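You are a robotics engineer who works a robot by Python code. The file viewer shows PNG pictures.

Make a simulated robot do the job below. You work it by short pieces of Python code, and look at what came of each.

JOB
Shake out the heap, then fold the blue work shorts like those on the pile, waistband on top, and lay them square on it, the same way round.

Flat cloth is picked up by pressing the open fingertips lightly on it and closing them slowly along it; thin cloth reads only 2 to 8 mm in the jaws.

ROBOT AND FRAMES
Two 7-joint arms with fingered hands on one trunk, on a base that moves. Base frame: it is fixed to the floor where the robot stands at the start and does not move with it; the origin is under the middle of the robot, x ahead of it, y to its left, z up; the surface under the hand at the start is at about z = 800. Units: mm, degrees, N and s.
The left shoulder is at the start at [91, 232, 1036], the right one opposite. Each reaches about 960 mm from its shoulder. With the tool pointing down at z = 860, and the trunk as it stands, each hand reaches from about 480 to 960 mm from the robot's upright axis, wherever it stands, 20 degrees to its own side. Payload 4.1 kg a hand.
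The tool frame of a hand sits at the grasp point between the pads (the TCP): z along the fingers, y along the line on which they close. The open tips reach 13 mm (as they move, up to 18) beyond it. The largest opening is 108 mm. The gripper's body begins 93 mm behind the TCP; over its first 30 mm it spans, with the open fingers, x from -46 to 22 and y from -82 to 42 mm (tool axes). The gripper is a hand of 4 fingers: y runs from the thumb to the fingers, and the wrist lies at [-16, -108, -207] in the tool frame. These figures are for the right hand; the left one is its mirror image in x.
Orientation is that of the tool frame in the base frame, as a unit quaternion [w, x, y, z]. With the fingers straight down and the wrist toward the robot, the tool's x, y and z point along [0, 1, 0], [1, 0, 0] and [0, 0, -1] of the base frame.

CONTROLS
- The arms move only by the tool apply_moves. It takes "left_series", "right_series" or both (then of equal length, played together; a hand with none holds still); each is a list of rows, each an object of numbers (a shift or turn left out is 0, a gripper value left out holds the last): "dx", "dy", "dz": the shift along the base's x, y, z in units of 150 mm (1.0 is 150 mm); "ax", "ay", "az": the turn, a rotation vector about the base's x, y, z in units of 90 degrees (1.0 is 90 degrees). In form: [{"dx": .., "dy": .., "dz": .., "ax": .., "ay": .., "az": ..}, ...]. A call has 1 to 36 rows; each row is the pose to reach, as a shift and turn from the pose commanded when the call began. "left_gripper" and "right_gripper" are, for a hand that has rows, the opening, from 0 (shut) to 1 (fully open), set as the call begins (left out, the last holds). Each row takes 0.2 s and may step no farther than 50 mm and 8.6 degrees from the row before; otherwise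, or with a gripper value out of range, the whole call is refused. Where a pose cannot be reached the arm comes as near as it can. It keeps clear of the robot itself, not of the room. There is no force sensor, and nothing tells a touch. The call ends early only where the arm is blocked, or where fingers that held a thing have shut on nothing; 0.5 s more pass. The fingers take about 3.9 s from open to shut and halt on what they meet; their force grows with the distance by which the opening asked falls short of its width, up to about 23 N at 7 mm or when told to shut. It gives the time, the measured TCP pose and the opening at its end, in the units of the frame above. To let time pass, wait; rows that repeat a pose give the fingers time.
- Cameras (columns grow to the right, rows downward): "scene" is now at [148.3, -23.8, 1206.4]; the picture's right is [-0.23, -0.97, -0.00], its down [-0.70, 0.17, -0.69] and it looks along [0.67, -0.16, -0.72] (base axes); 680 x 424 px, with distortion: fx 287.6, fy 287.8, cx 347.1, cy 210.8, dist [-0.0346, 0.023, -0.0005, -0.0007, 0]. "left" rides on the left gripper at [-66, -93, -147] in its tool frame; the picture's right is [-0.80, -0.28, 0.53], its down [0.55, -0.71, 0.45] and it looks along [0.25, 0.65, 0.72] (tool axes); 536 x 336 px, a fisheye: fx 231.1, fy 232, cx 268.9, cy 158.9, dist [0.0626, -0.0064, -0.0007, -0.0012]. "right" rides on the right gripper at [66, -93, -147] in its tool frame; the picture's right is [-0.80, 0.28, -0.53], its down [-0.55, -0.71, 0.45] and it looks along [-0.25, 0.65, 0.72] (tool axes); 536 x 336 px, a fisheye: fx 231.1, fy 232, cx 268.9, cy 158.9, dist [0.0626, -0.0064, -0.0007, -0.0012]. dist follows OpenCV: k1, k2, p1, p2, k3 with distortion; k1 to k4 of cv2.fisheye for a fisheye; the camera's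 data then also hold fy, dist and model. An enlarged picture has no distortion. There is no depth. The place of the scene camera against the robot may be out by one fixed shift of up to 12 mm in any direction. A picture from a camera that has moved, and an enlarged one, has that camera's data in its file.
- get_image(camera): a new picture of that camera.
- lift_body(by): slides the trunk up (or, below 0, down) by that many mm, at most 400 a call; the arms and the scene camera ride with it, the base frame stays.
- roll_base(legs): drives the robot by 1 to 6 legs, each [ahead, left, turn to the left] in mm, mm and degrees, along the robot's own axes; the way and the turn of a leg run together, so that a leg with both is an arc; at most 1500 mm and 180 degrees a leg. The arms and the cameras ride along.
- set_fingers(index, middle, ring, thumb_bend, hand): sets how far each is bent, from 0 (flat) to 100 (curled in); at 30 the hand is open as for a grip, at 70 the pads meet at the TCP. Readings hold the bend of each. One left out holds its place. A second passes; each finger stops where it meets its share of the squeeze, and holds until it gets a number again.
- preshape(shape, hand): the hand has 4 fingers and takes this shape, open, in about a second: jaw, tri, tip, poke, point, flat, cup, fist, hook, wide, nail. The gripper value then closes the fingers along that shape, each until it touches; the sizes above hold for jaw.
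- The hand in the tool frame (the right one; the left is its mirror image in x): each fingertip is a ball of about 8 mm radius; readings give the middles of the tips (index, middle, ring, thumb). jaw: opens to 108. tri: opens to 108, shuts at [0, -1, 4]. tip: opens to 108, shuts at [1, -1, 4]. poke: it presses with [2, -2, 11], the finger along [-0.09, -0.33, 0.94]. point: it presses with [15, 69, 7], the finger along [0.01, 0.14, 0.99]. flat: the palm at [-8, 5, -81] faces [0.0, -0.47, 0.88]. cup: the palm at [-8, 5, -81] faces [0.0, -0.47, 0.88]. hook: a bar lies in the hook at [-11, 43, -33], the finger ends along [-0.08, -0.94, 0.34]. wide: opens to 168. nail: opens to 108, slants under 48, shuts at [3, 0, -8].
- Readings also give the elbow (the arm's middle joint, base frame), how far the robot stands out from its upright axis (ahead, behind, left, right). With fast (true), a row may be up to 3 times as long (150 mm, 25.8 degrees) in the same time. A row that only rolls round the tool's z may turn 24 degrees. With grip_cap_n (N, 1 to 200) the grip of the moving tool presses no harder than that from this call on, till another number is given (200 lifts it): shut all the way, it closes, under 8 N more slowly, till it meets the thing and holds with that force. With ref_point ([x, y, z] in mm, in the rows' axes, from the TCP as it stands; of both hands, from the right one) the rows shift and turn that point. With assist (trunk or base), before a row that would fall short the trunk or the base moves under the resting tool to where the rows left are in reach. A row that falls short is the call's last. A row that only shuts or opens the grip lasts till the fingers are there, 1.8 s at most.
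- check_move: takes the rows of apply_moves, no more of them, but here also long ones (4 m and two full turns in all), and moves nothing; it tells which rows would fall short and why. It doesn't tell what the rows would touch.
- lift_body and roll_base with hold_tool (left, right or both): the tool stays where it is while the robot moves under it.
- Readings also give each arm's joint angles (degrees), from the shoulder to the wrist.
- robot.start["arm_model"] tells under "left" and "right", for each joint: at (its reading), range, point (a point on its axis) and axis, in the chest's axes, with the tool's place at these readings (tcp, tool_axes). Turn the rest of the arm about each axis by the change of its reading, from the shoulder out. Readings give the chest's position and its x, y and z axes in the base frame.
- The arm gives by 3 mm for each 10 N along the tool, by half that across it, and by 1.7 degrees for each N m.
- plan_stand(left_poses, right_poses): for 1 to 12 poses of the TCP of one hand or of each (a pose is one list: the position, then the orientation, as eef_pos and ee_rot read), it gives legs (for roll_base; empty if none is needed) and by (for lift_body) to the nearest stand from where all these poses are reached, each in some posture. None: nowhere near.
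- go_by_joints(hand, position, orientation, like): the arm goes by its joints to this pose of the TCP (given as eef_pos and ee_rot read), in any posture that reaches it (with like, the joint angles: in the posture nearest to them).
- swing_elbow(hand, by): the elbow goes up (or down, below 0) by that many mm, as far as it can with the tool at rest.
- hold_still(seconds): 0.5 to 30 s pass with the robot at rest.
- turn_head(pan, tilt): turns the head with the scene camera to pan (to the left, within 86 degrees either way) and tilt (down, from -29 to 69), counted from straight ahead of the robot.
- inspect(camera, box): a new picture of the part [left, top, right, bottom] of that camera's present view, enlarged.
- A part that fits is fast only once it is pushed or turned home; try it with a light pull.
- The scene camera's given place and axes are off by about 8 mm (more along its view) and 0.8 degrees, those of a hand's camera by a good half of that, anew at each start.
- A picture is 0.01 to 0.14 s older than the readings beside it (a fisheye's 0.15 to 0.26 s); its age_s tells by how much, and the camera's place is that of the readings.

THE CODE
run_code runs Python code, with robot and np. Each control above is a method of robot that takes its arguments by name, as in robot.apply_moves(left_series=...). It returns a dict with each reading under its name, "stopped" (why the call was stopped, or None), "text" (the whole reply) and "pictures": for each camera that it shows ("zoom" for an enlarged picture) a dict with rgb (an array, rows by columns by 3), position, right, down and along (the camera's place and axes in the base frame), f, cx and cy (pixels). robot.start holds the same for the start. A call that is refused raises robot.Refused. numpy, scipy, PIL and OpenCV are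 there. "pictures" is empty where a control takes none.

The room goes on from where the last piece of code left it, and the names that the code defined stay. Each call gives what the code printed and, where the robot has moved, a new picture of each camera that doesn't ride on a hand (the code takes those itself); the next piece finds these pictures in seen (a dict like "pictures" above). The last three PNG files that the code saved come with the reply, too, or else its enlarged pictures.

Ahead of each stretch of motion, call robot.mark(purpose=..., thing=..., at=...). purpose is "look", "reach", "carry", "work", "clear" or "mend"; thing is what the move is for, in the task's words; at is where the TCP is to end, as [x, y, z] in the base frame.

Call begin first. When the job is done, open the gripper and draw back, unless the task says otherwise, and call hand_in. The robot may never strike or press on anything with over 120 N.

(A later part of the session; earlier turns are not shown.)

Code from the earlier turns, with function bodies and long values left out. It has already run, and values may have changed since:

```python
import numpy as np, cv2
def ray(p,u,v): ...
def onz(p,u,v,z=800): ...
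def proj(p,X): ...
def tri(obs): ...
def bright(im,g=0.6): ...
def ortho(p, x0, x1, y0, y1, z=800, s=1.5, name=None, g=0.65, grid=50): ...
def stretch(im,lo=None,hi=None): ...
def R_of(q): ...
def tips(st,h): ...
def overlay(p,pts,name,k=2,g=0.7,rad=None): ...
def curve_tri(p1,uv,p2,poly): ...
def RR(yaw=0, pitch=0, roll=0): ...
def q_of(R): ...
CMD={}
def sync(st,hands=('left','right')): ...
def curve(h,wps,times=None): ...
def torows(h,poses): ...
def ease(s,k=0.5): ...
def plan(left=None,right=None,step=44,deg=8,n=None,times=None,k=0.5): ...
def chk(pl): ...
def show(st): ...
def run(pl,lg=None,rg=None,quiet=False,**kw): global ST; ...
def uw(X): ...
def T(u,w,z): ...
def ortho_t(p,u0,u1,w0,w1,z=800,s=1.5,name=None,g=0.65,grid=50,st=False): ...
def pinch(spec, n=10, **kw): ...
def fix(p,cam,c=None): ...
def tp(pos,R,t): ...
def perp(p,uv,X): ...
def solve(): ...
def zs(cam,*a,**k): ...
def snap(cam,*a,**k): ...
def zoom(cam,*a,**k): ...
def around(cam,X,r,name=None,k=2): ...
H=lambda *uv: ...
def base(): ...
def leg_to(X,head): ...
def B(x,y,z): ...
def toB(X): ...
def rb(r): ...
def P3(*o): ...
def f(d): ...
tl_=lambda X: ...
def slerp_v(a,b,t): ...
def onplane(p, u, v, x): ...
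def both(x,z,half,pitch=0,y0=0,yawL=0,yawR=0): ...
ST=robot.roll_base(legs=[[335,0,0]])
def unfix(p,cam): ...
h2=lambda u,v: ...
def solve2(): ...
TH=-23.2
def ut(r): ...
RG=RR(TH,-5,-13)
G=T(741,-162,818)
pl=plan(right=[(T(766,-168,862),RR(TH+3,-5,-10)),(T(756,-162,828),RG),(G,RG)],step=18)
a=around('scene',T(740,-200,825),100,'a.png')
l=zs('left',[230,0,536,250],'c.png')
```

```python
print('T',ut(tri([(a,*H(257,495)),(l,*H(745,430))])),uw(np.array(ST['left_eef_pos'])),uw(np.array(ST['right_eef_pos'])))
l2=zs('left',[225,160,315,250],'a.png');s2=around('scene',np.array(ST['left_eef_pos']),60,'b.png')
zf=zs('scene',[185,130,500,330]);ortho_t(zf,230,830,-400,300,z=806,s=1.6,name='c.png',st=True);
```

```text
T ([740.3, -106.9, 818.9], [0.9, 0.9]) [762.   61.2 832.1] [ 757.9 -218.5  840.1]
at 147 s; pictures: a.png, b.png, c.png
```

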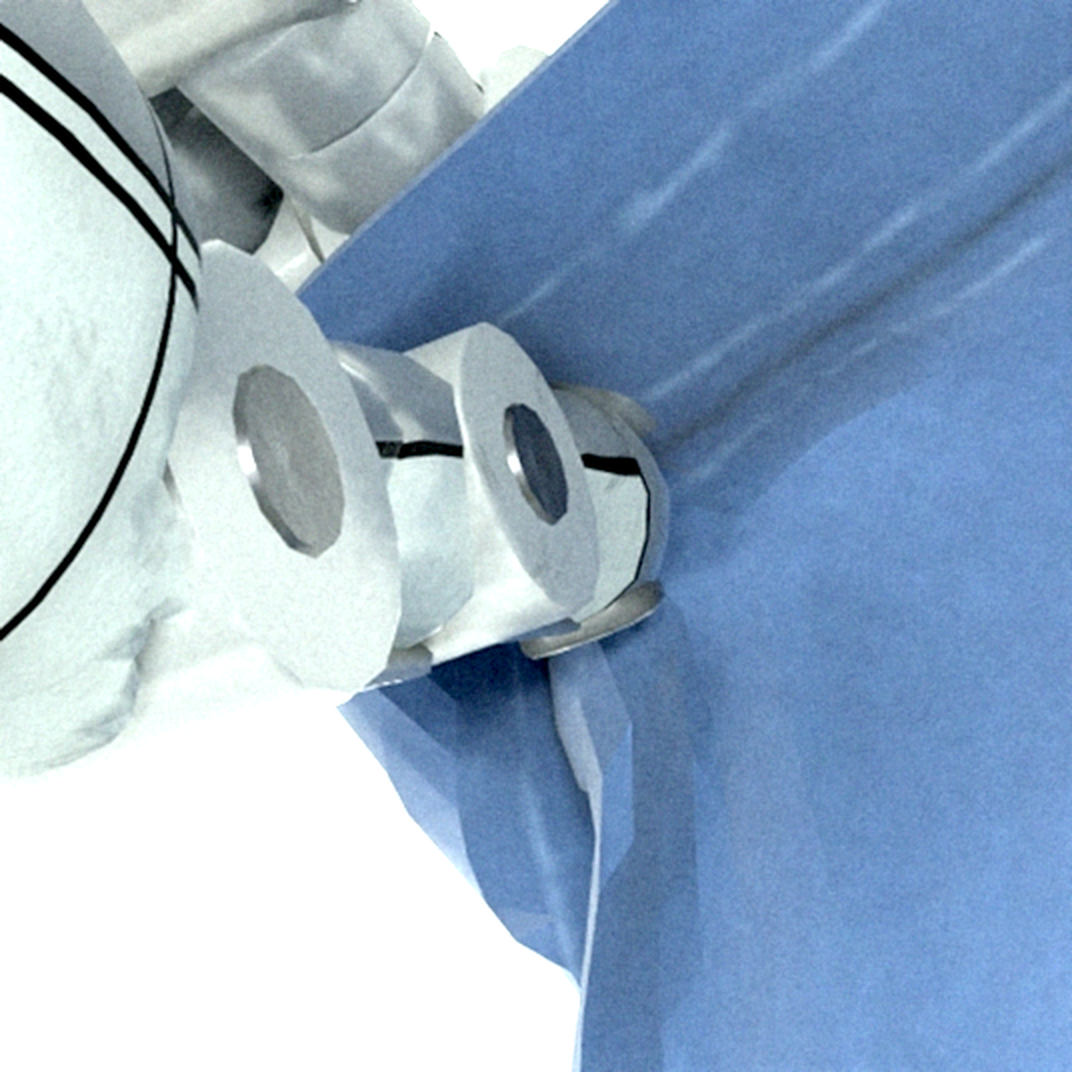

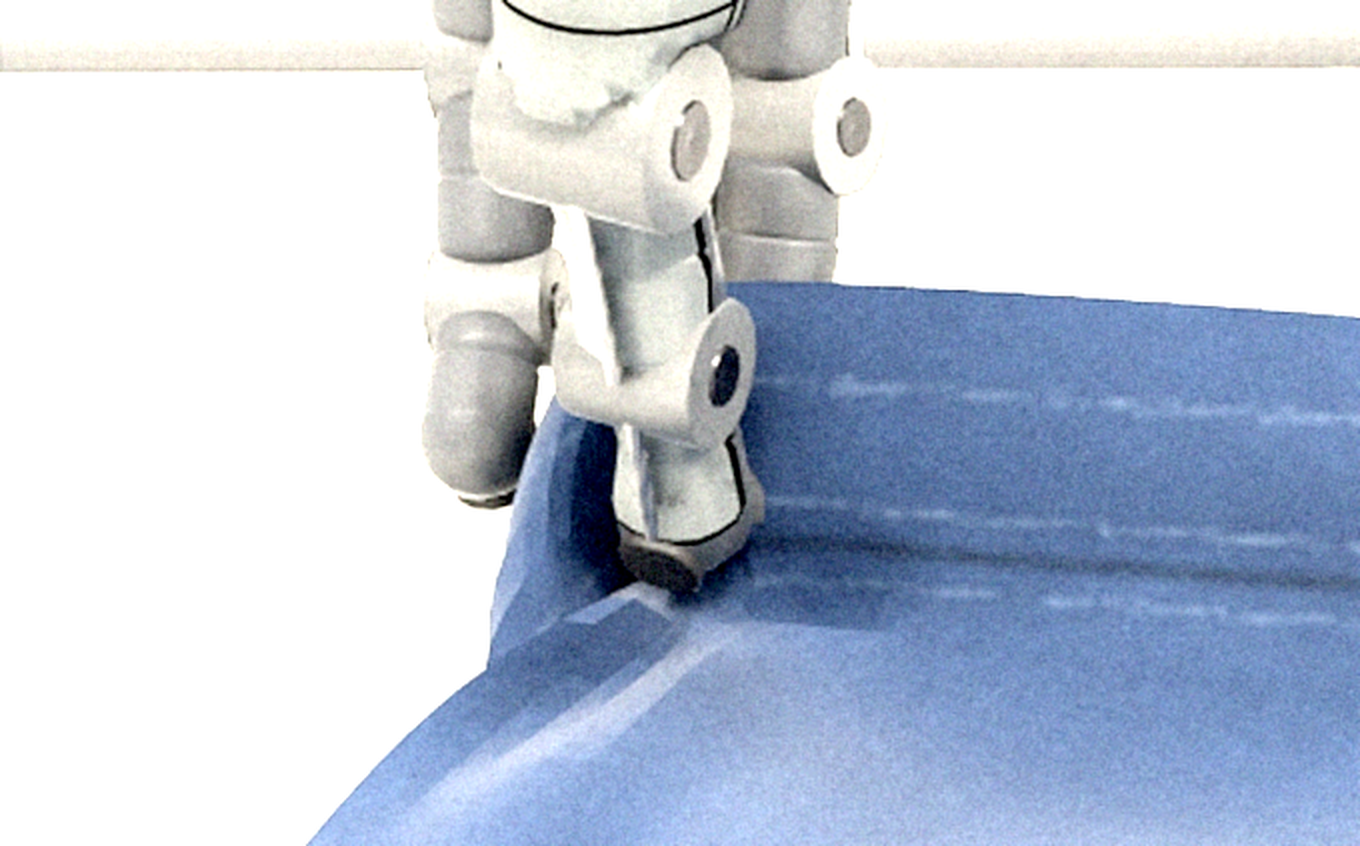

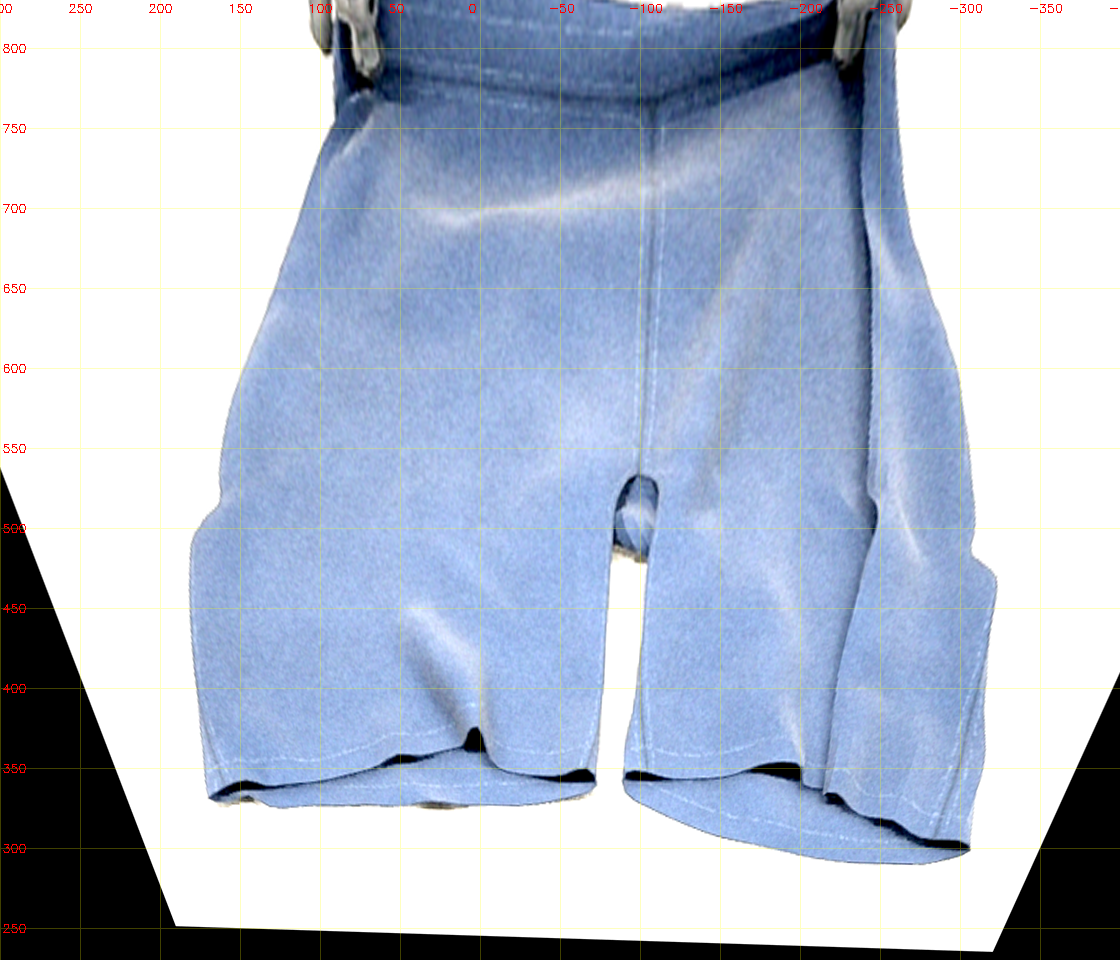

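```python
run(plan(right=[(T(760,-232,836),RR(TH,-8,-4))],n=6,k=0.2),rg=0,grip_cap_n=1)
a=around('scene',T(740,-200,825),100,'a.png');l=zs('left',[230,0,536,250],'c.png');c=zs('right',[170,140,330,300],'b.png')
```

```text
t 148.5 stopped None base [-128.7, 4.5, -25.1] chest z 1047.1
  left [724.2, -244.5, 832.2] err [-1.9 -3.1  0.7] rot err 0.3 open 0.0 bend [69.0, 71.0, 71.0, 70.0] 
     tips [[-10.9, 3.0, 5.1], [10.4, 2.0, 4.9], [27.4, 0.8, 0.3], [-0.6, -6.7, 2.1]] 
     q [85.7, 29.4, -76.8, 49.2, 78.2, -60.3, 30.4] elb [422.0, 62.0, 1061.0]
  right [608.9, -509.2, 835.7] err [ 1.8  3.4 -0.3] rot err 0.4 open 0.0 bend [69.0, 71.0, 72.0, 70.0] 
     tips [[10.4, 4.6, 4.7], [-9.3, 2.1, 4.6], [-27.3, 0.1, 0.2], [1.2, -11.2, 4.2]] 
     q [85.7, 26.1, -75.1, 44.6, 70.7, -64.6, 36.8] elb [188.0, -442.0, 1055.0]
at 149 s; pictures: scene, a.png, c.png, b.png
```

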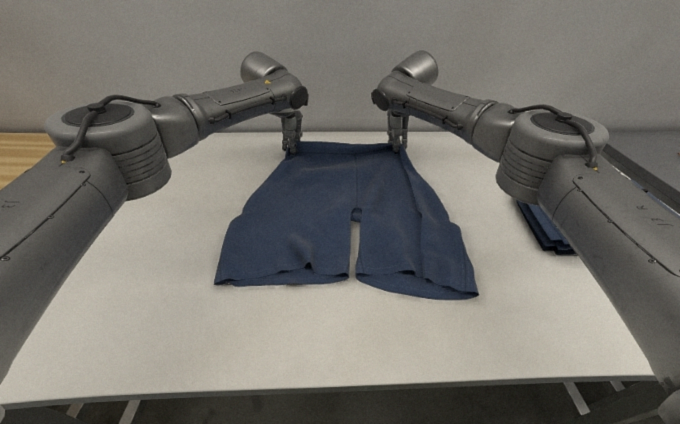

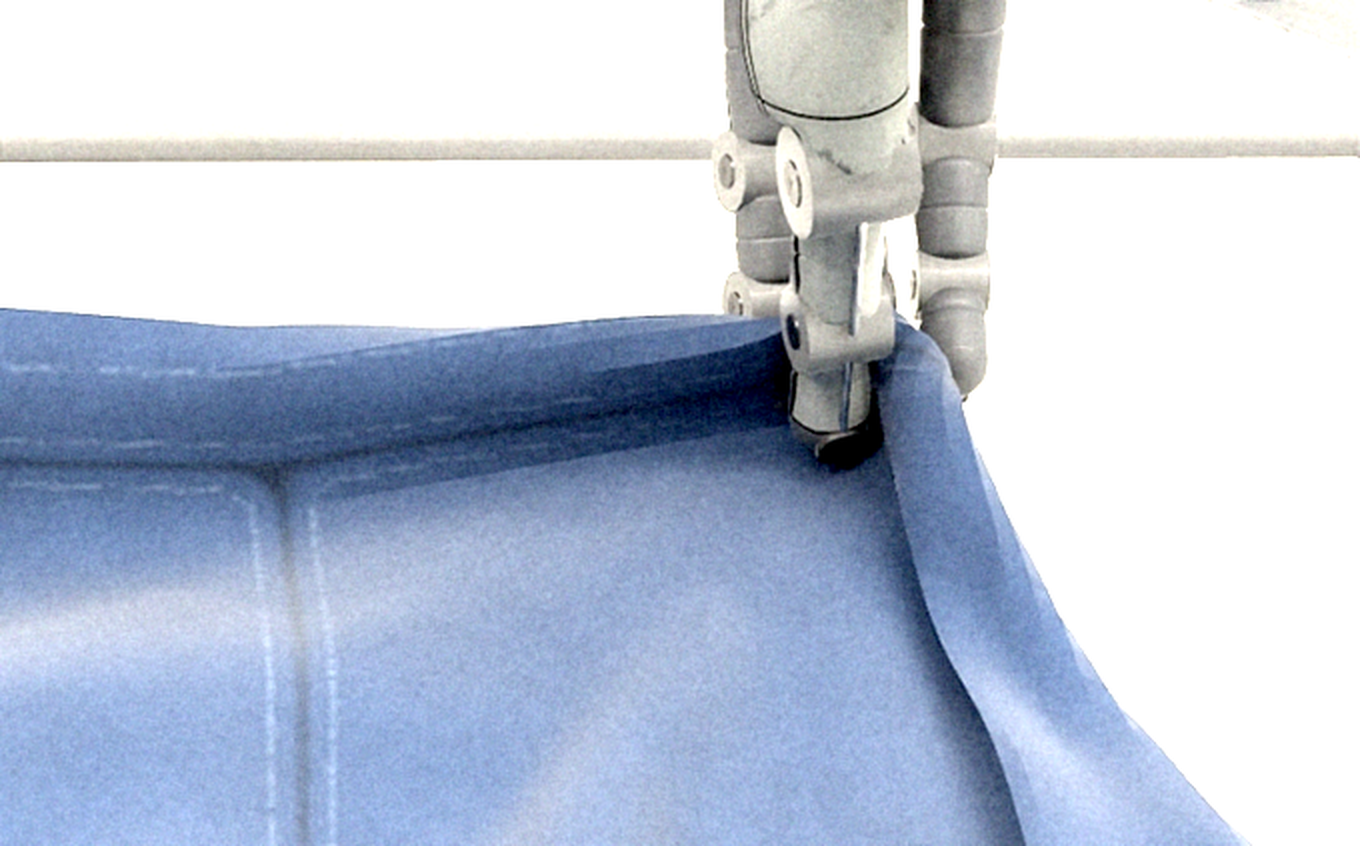

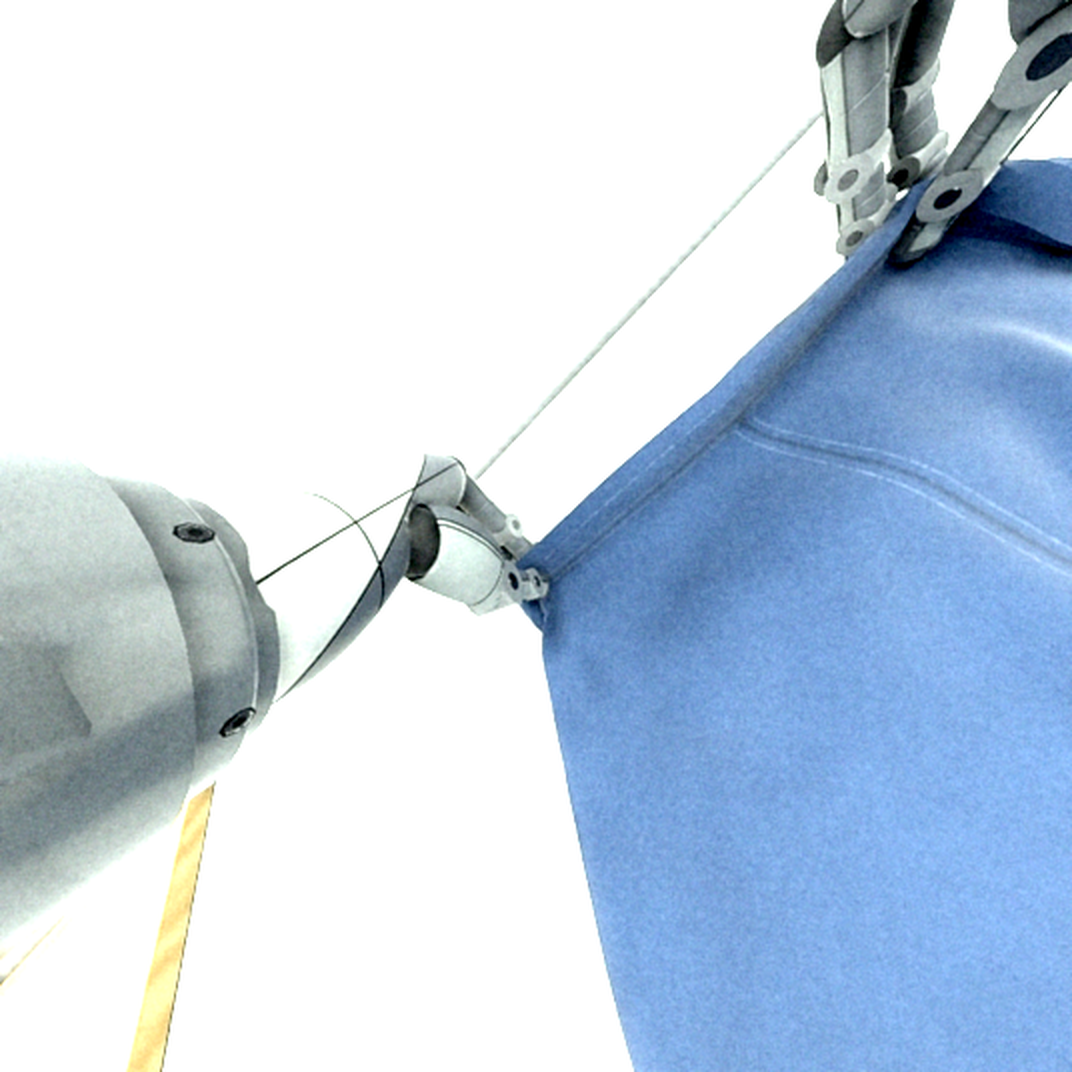

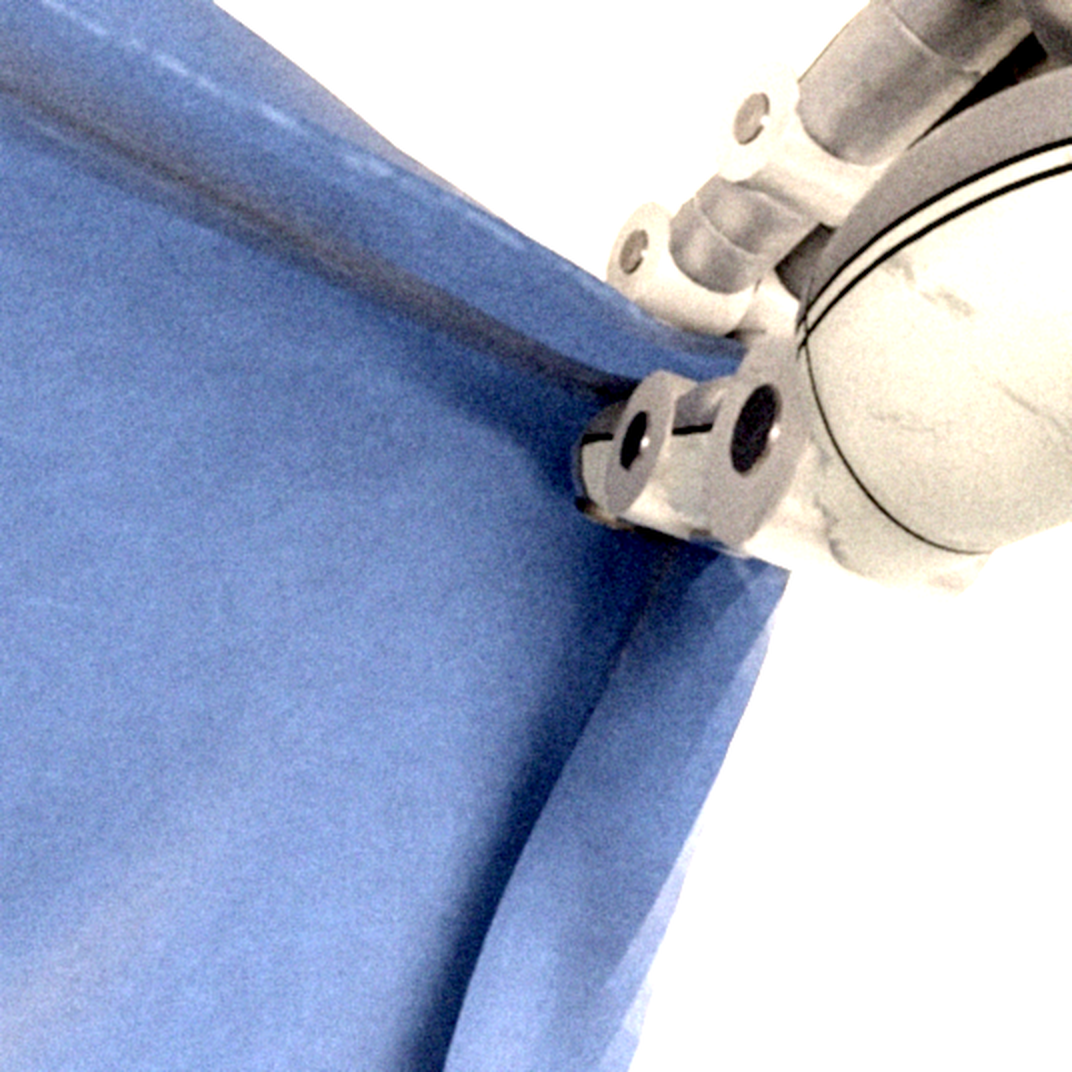

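```python
robot.mark(purpose='mend',thing='right waistband corner',at=T(690,-85,832).round().tolist())
pl=plan(right=[(T(752,-205,838),RR(TH+3,-6,-4)),(T(725,-150,842),RR(TH+15,-3,-4)),(T(690,-85,832),RR(TH+28,0,-4))],step=20);chk(pl)
run(pl,rg=0,grip_cap_n=200)
a=around('scene',T(700,-160,815),130,'a.png');l=zs('left',[330,0,536,300],'c.png');c=snap('right','b.png',g=0.55)
```

```text
10 rows: every row is in reach
right fingertips at the last pose, as now bent (base frame): [[603.0, -340.0, 827.0], [604.0, -360.0, 828.0], [602.0, -377.0, 834.0], [589.0, -350.0, 828.0]]
t 151.8 stopped None base [-128.7, 4.5, -25.1] chest z 1050.1
  left [726.0, -241.2, 832.0] err [-0.1  0.2  0.5] rot err 0.1 open 0.0 bend [69.0, 71.0, 71.0, 70.0] 
     tips [[-10.9, 3.0, 5.1], [10.4, 2.0, 4.9], [27.4, 0.8, 0.3], [-0.6, -6.7, 2.1]] 
     q [85.4, 29.5, -76.9, 49.1, 78.1, -60.1, 30.1] elb [423.0, 63.0, 1062.0]
  right [600.4, -350.5, 831.9] err [-0.3 -0.6 -0.1] rot err 0.1 open 0.0 bend [70.0, 71.0, 72.0, 70.0] 
     tips [[9.1, 3.0, 4.1], [-8.1, 3.1, 5.3], [-27.3, 0.1, 0.2], [0.7, -8.8, 4.3]] 
     q [82.4, 31.5, -76.2, 76.2, 62.8, -55.6, 38.3] elb [164.0, -477.0, 1047.0]
at 152 s; pictures: scene, a.png, c.png, b.png
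```

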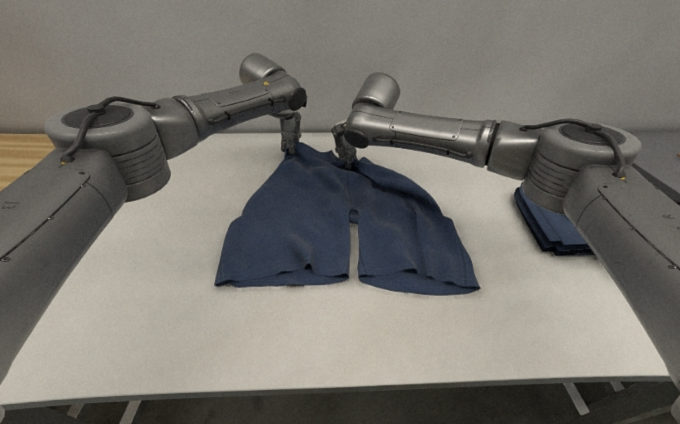

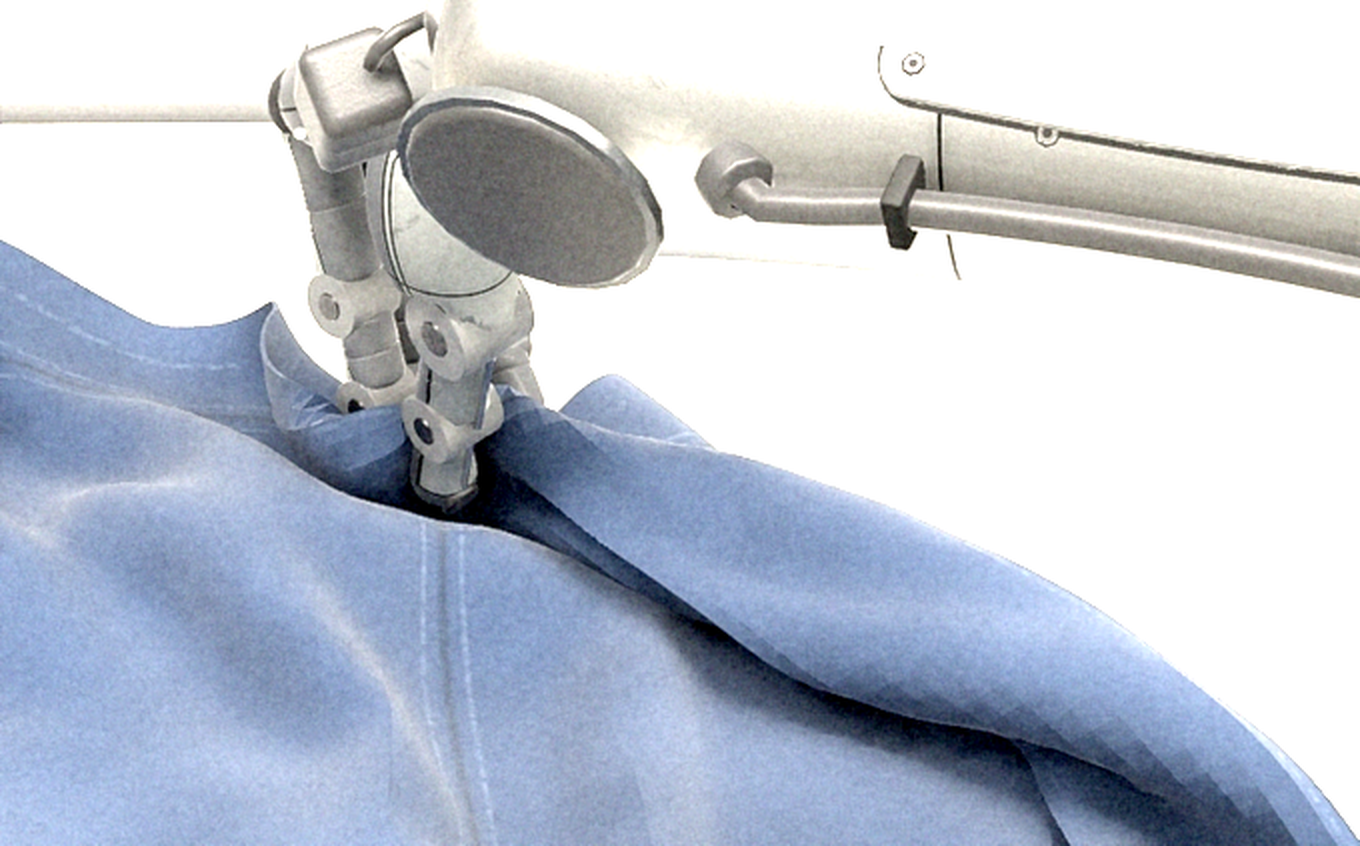

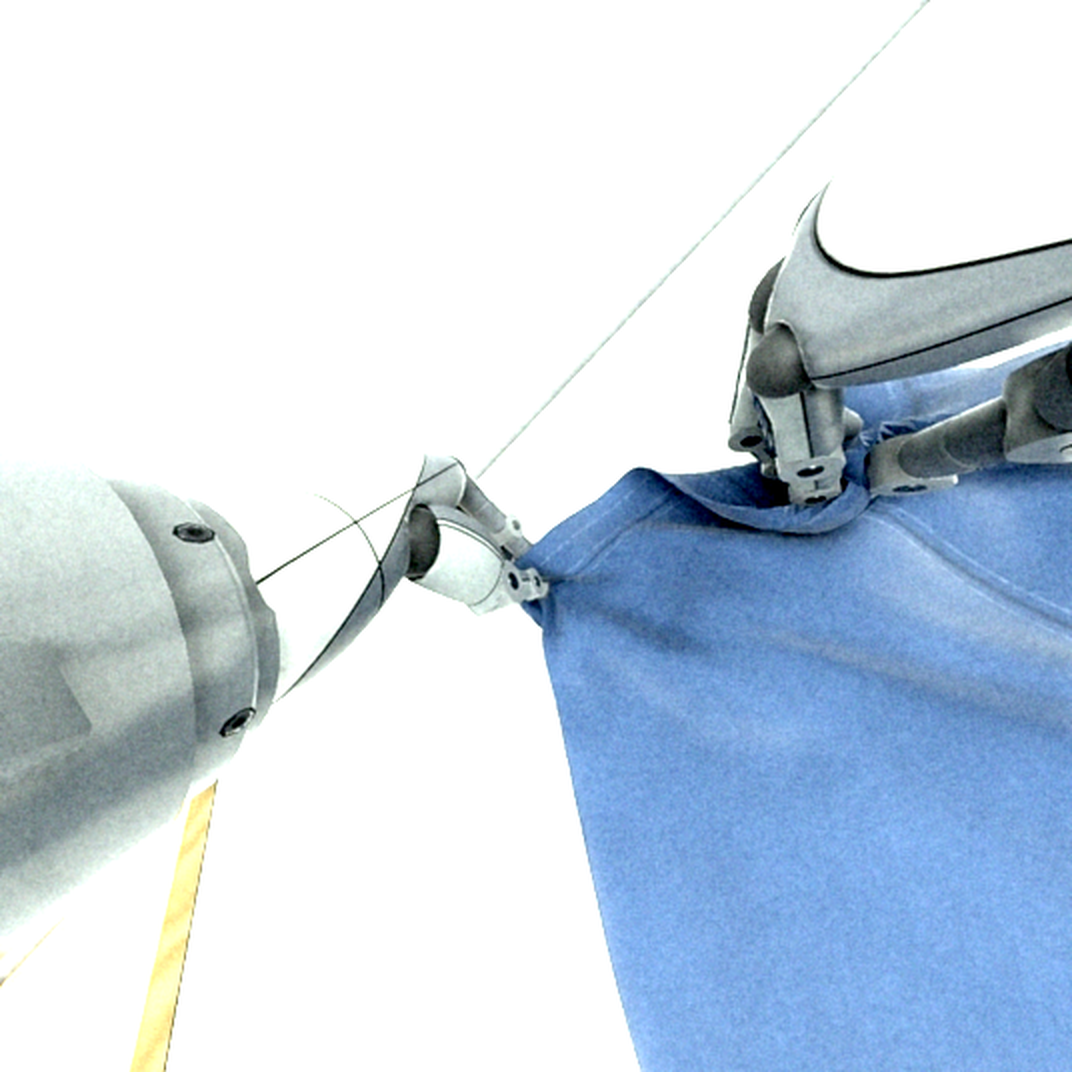

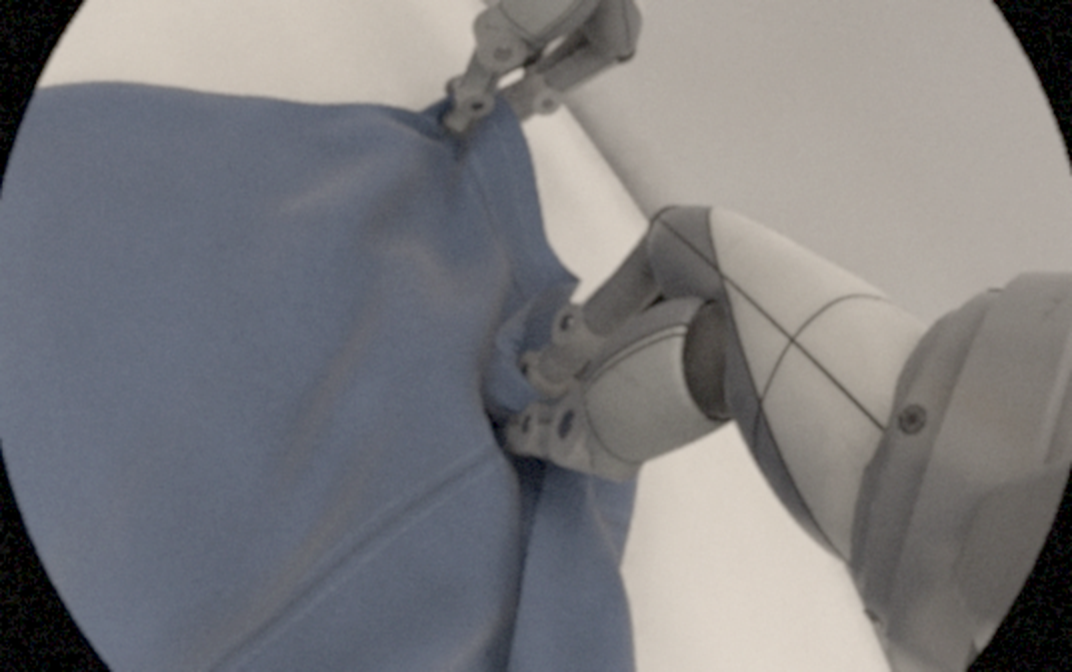

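```python
p,R=CMD['right']
robot.mark(purpose='mend',thing='right waistband corner',at=T(760,-165,885).round().tolist())
pl=plan(right=[(p+R.apply([0,8,-4]),R),(p+R.apply([0,14,0])+[0,0,45],R),(T(760,-165,890),RR(TH+10,-5,0))],times=[0.3,0.58,1],n=13,k=0.2);chk(pl)
run(pl,rg=0.45)
a=around('scene',T(710,-140,815),120,'a.png');c=zs('right',[90,120,310,336],'b.png');l=zs('left',[380,30,536,260],'c.png')
```

```text
13 rows: every row is in reach
right fingertips at the last pose, as now bent (base frame): [[637.0, -443.0, 886.0], [634.0, -460.0, 885.0], [627.0, -478.0, 890.0], [624.0, -448.0, 887.0]]
t 155.8 stopped None base [-128.7, 4.5, -25.1] chest z 1050.1
  left [726.0, -241.2, 832.0] err [-0.1  0.2  0.5] rot err 0.1 open 0.0 bend [69.0, 71.0, 71.0, 70.0] 
     tips [[-10.9, 3.0, 5.1], [10.4, 2.0, 4.9], [27.4, 0.8, 0.3], [-0.6, -6.7, 2.1]] 
     q [85.4, 29.6, -76.9, 49.2, 78.1, -60.1, 30.2] elb [423.0, 63.0, 1062.0]
  right [633.1, -450.7, 890.3] err [-0.4  0.4  0.3] rot err 0.0 open 48.1 bend [52.0, 52.0, 52.0, 53.0] 
     tips [[8.1, 32.1, 4.2], [-10.8, 31.9, 4.3], [-27.9, 31.5, 0.2], [-2.7, -32.0, 3.1]] 
     q [88.9, 25.5, -71.4, 47.7, 74.0, -63.5, 31.0] elb [193.0, -433.0, 1081.0]
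at 156 s; pictures: scene, a.png, b.png, c.png
```

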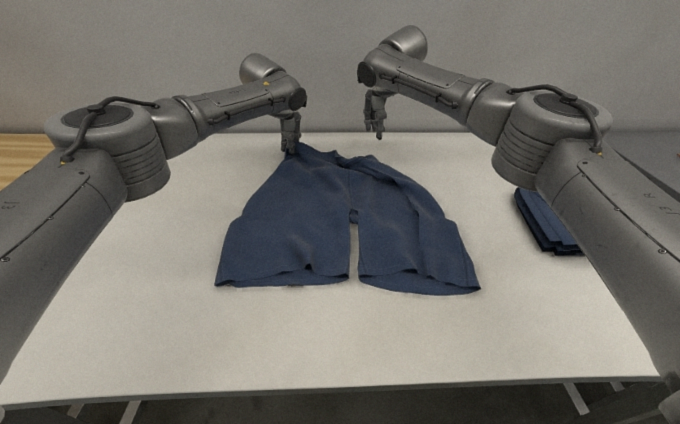

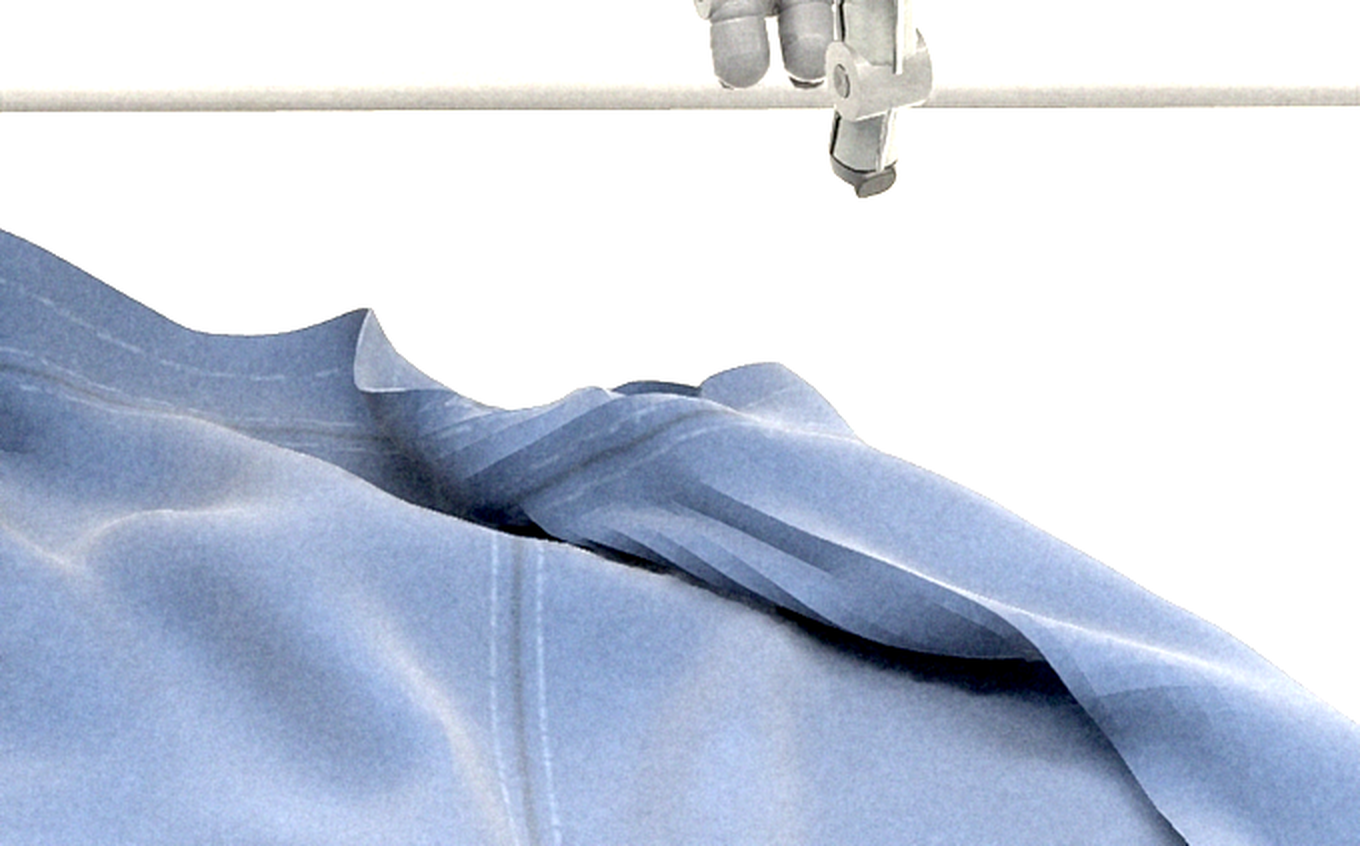

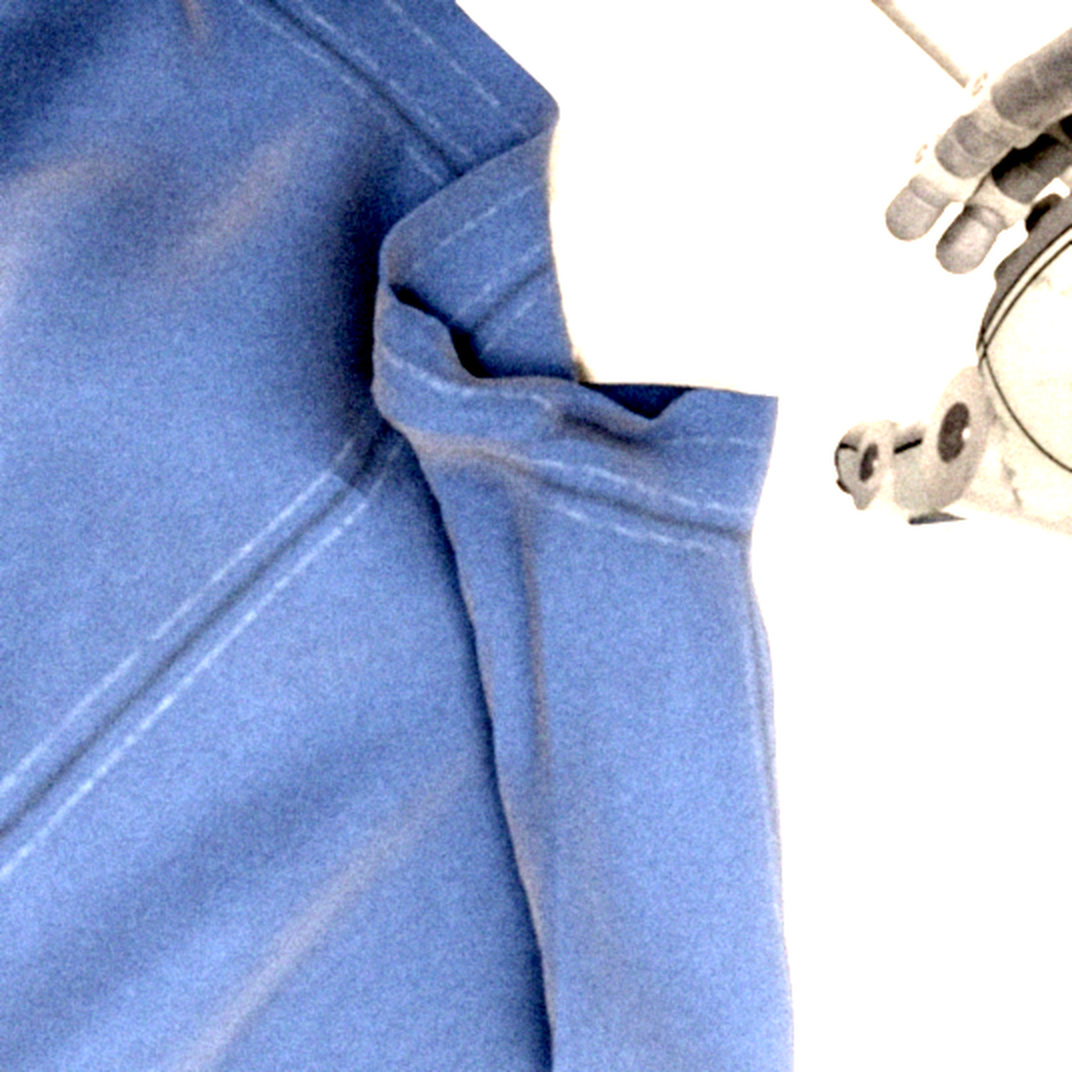

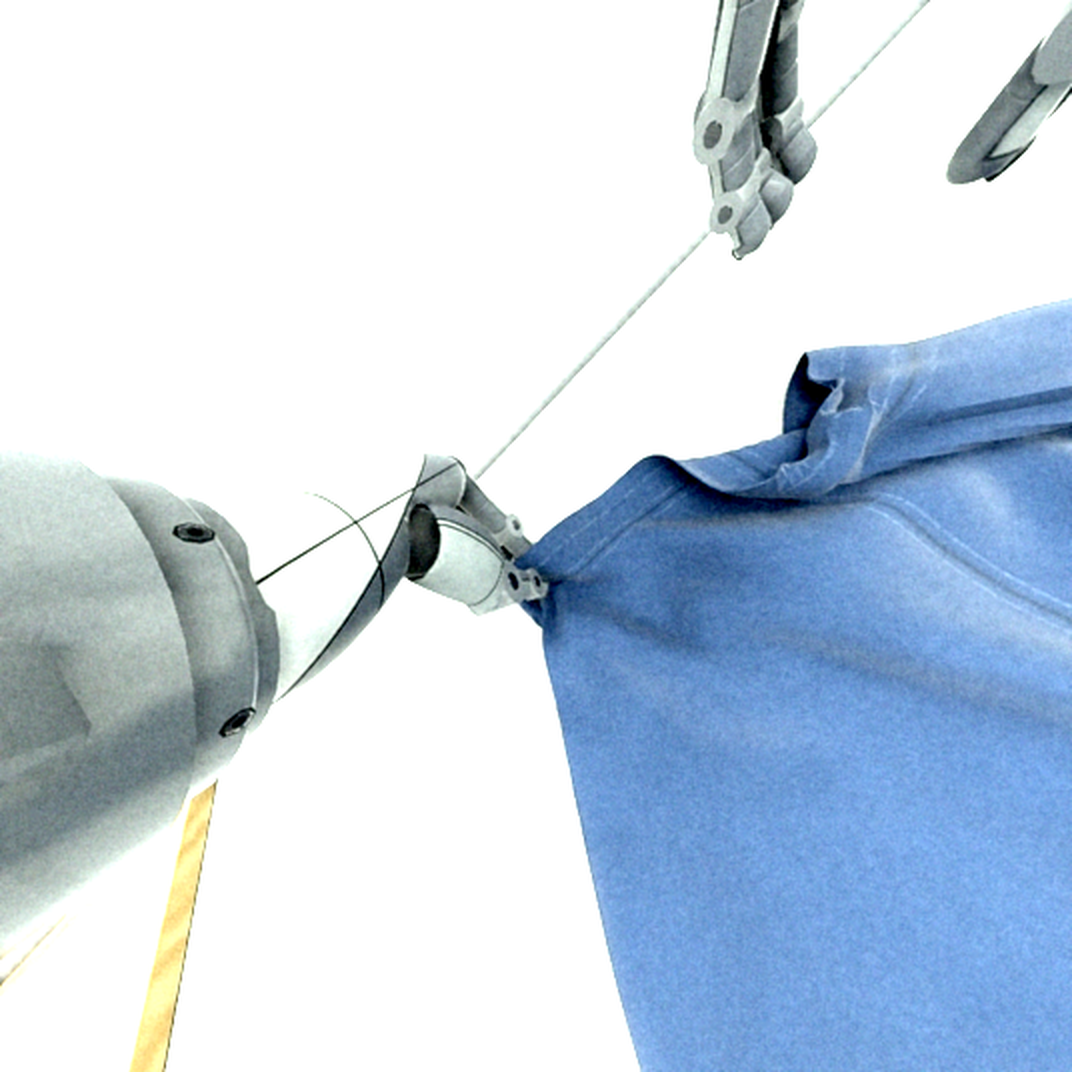

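```python
print(CMD)
print(tri([(c,*H(777,398)),(a,*H(778,363)),(l,*H(807,353))]))
```

```text
{'left': (array([ 726.1, -241.4,  831.5]), Rotation.from_matrix(array([[ 0.57691992,  0.80911401, -0.11179412],
                            [ 0.8167983 , -0.5711567 ,  0.08136678],
                            [ 0.00198304, -0.13825536, -0.99039463]]))), 'right': (array([ 633.54244275, -451.05318227,  890.        ]), Rotation.from_matrix(array([[ 2.28350870e-01,  9.69874141e-01, -8.48529924e-02],
                            [ 9.73578903e-01, -2.27481926e-01,  1.99020897e-02],
                            [-1.38777878e-17, -8.71557427e-02, -9.96194698e-01]])))}
(array([ 625. , -443.8,  820.8]), array([2.4, 1.7, 1.1]))
at 156 s; pictures: none, as the robot has not moved
```

```python
print(ut(tri([(c,*H(777,398)),(a,*H(778,363)),(l,*H(807,353))])))
zf=zs('scene',[185,130,500,330],'s.png'); 
ortho_t(zf,230,880,-400,300,z=808,s=1.6,name='a.png',st=True)
from PIL import Image
print(c['rgb'].shape,a['rgb'].shape,l['rgb'].shape)
r_=snap('right','r.png',2)
```

```text
([749.3, -161.7, 820.8], [2.4, 1.7, 1.1])
(536, 536, 3) (423, 680, 3) (536, 536, 3)
at 156 s; pictures: s.png, a.png, r.png
```

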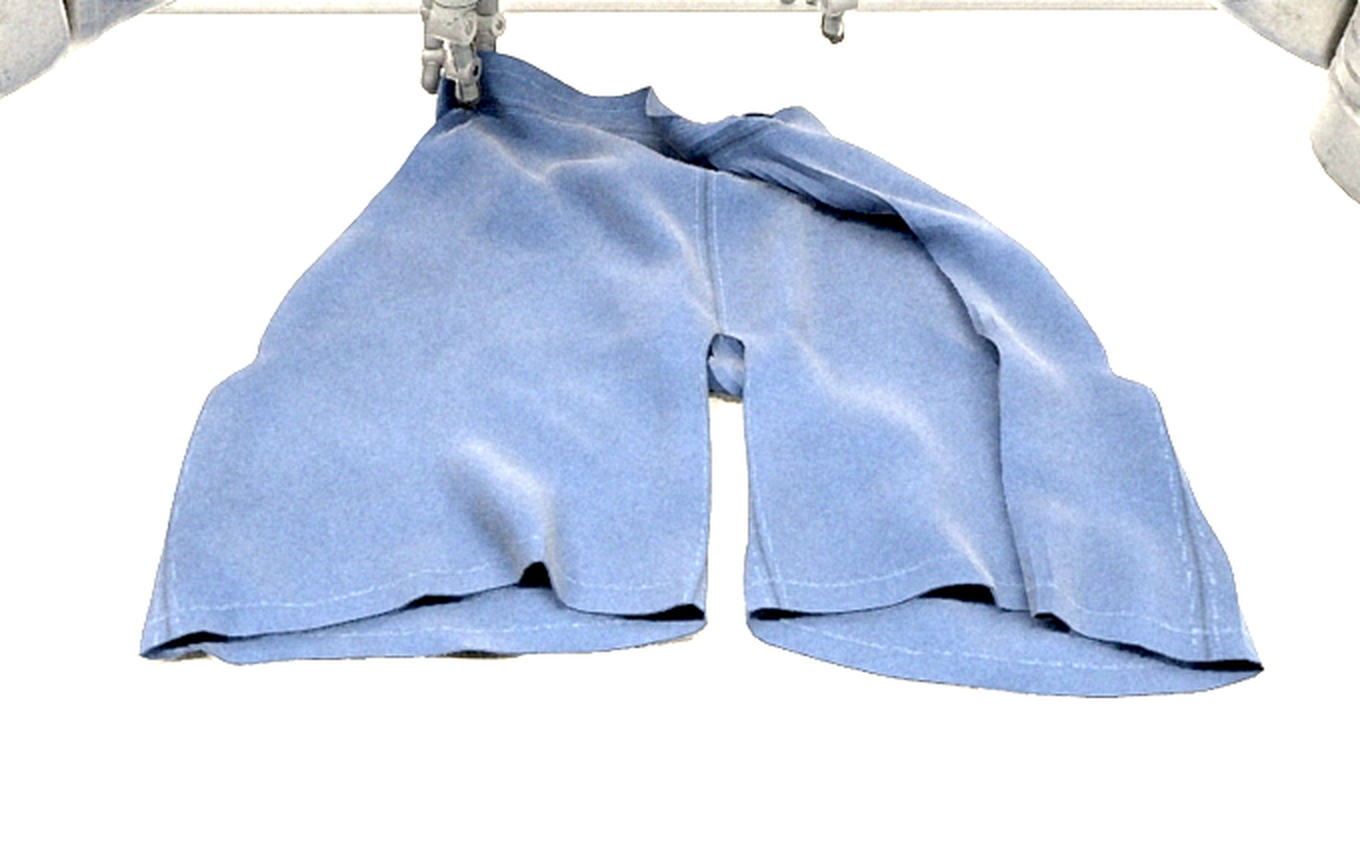

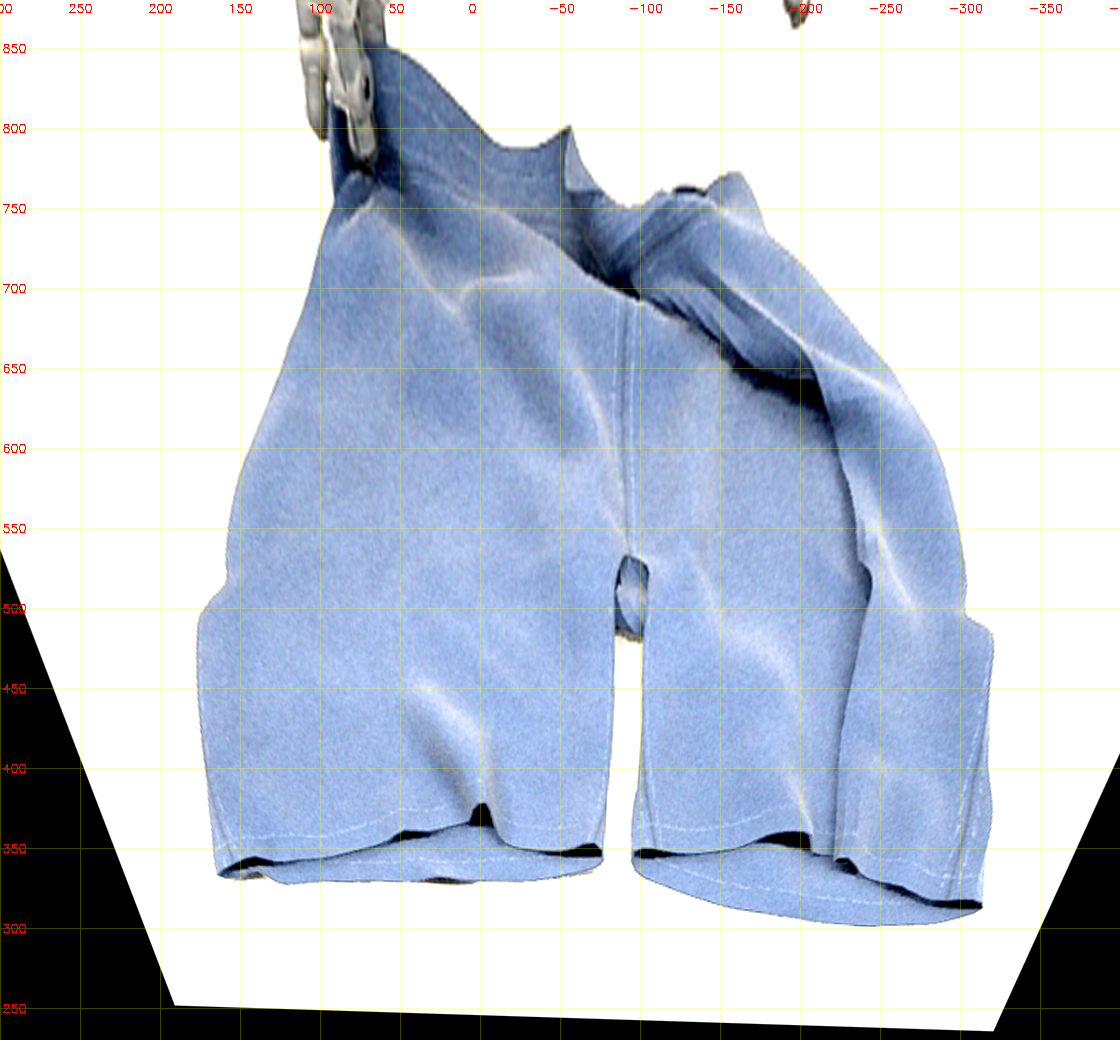

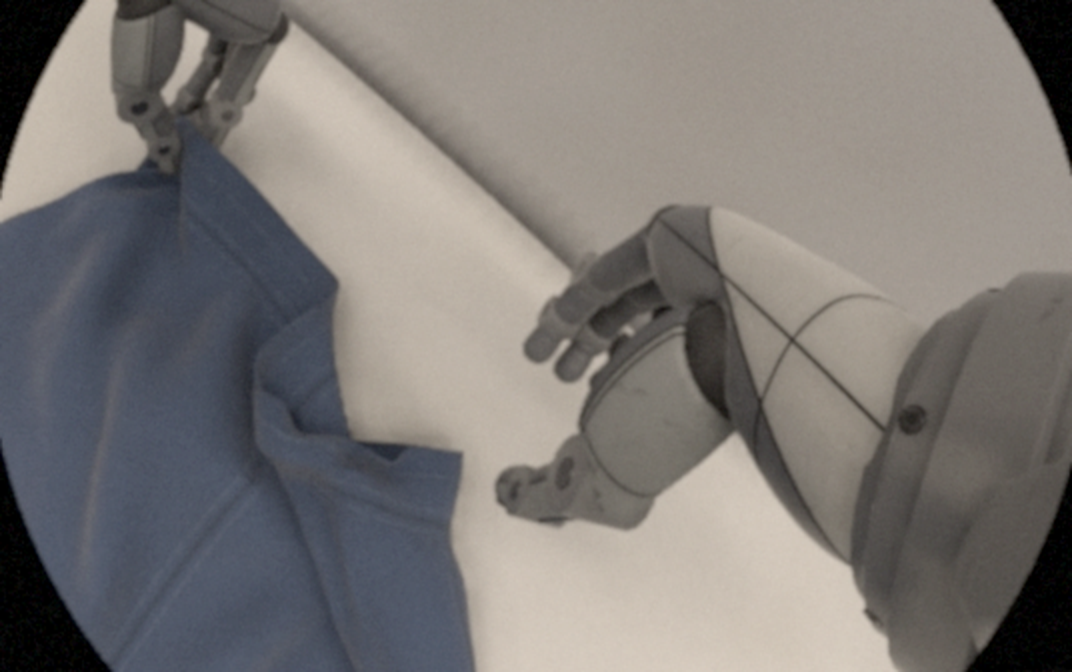

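```python
X=T(735,-140,815)
c=around('right',X,70,'c.png'); a=around('scene',X,90,'a.png'); l=around('left',X,80,'l.png')
```

```text
at 156 s; pictures: c.png, a.png, l.png
```

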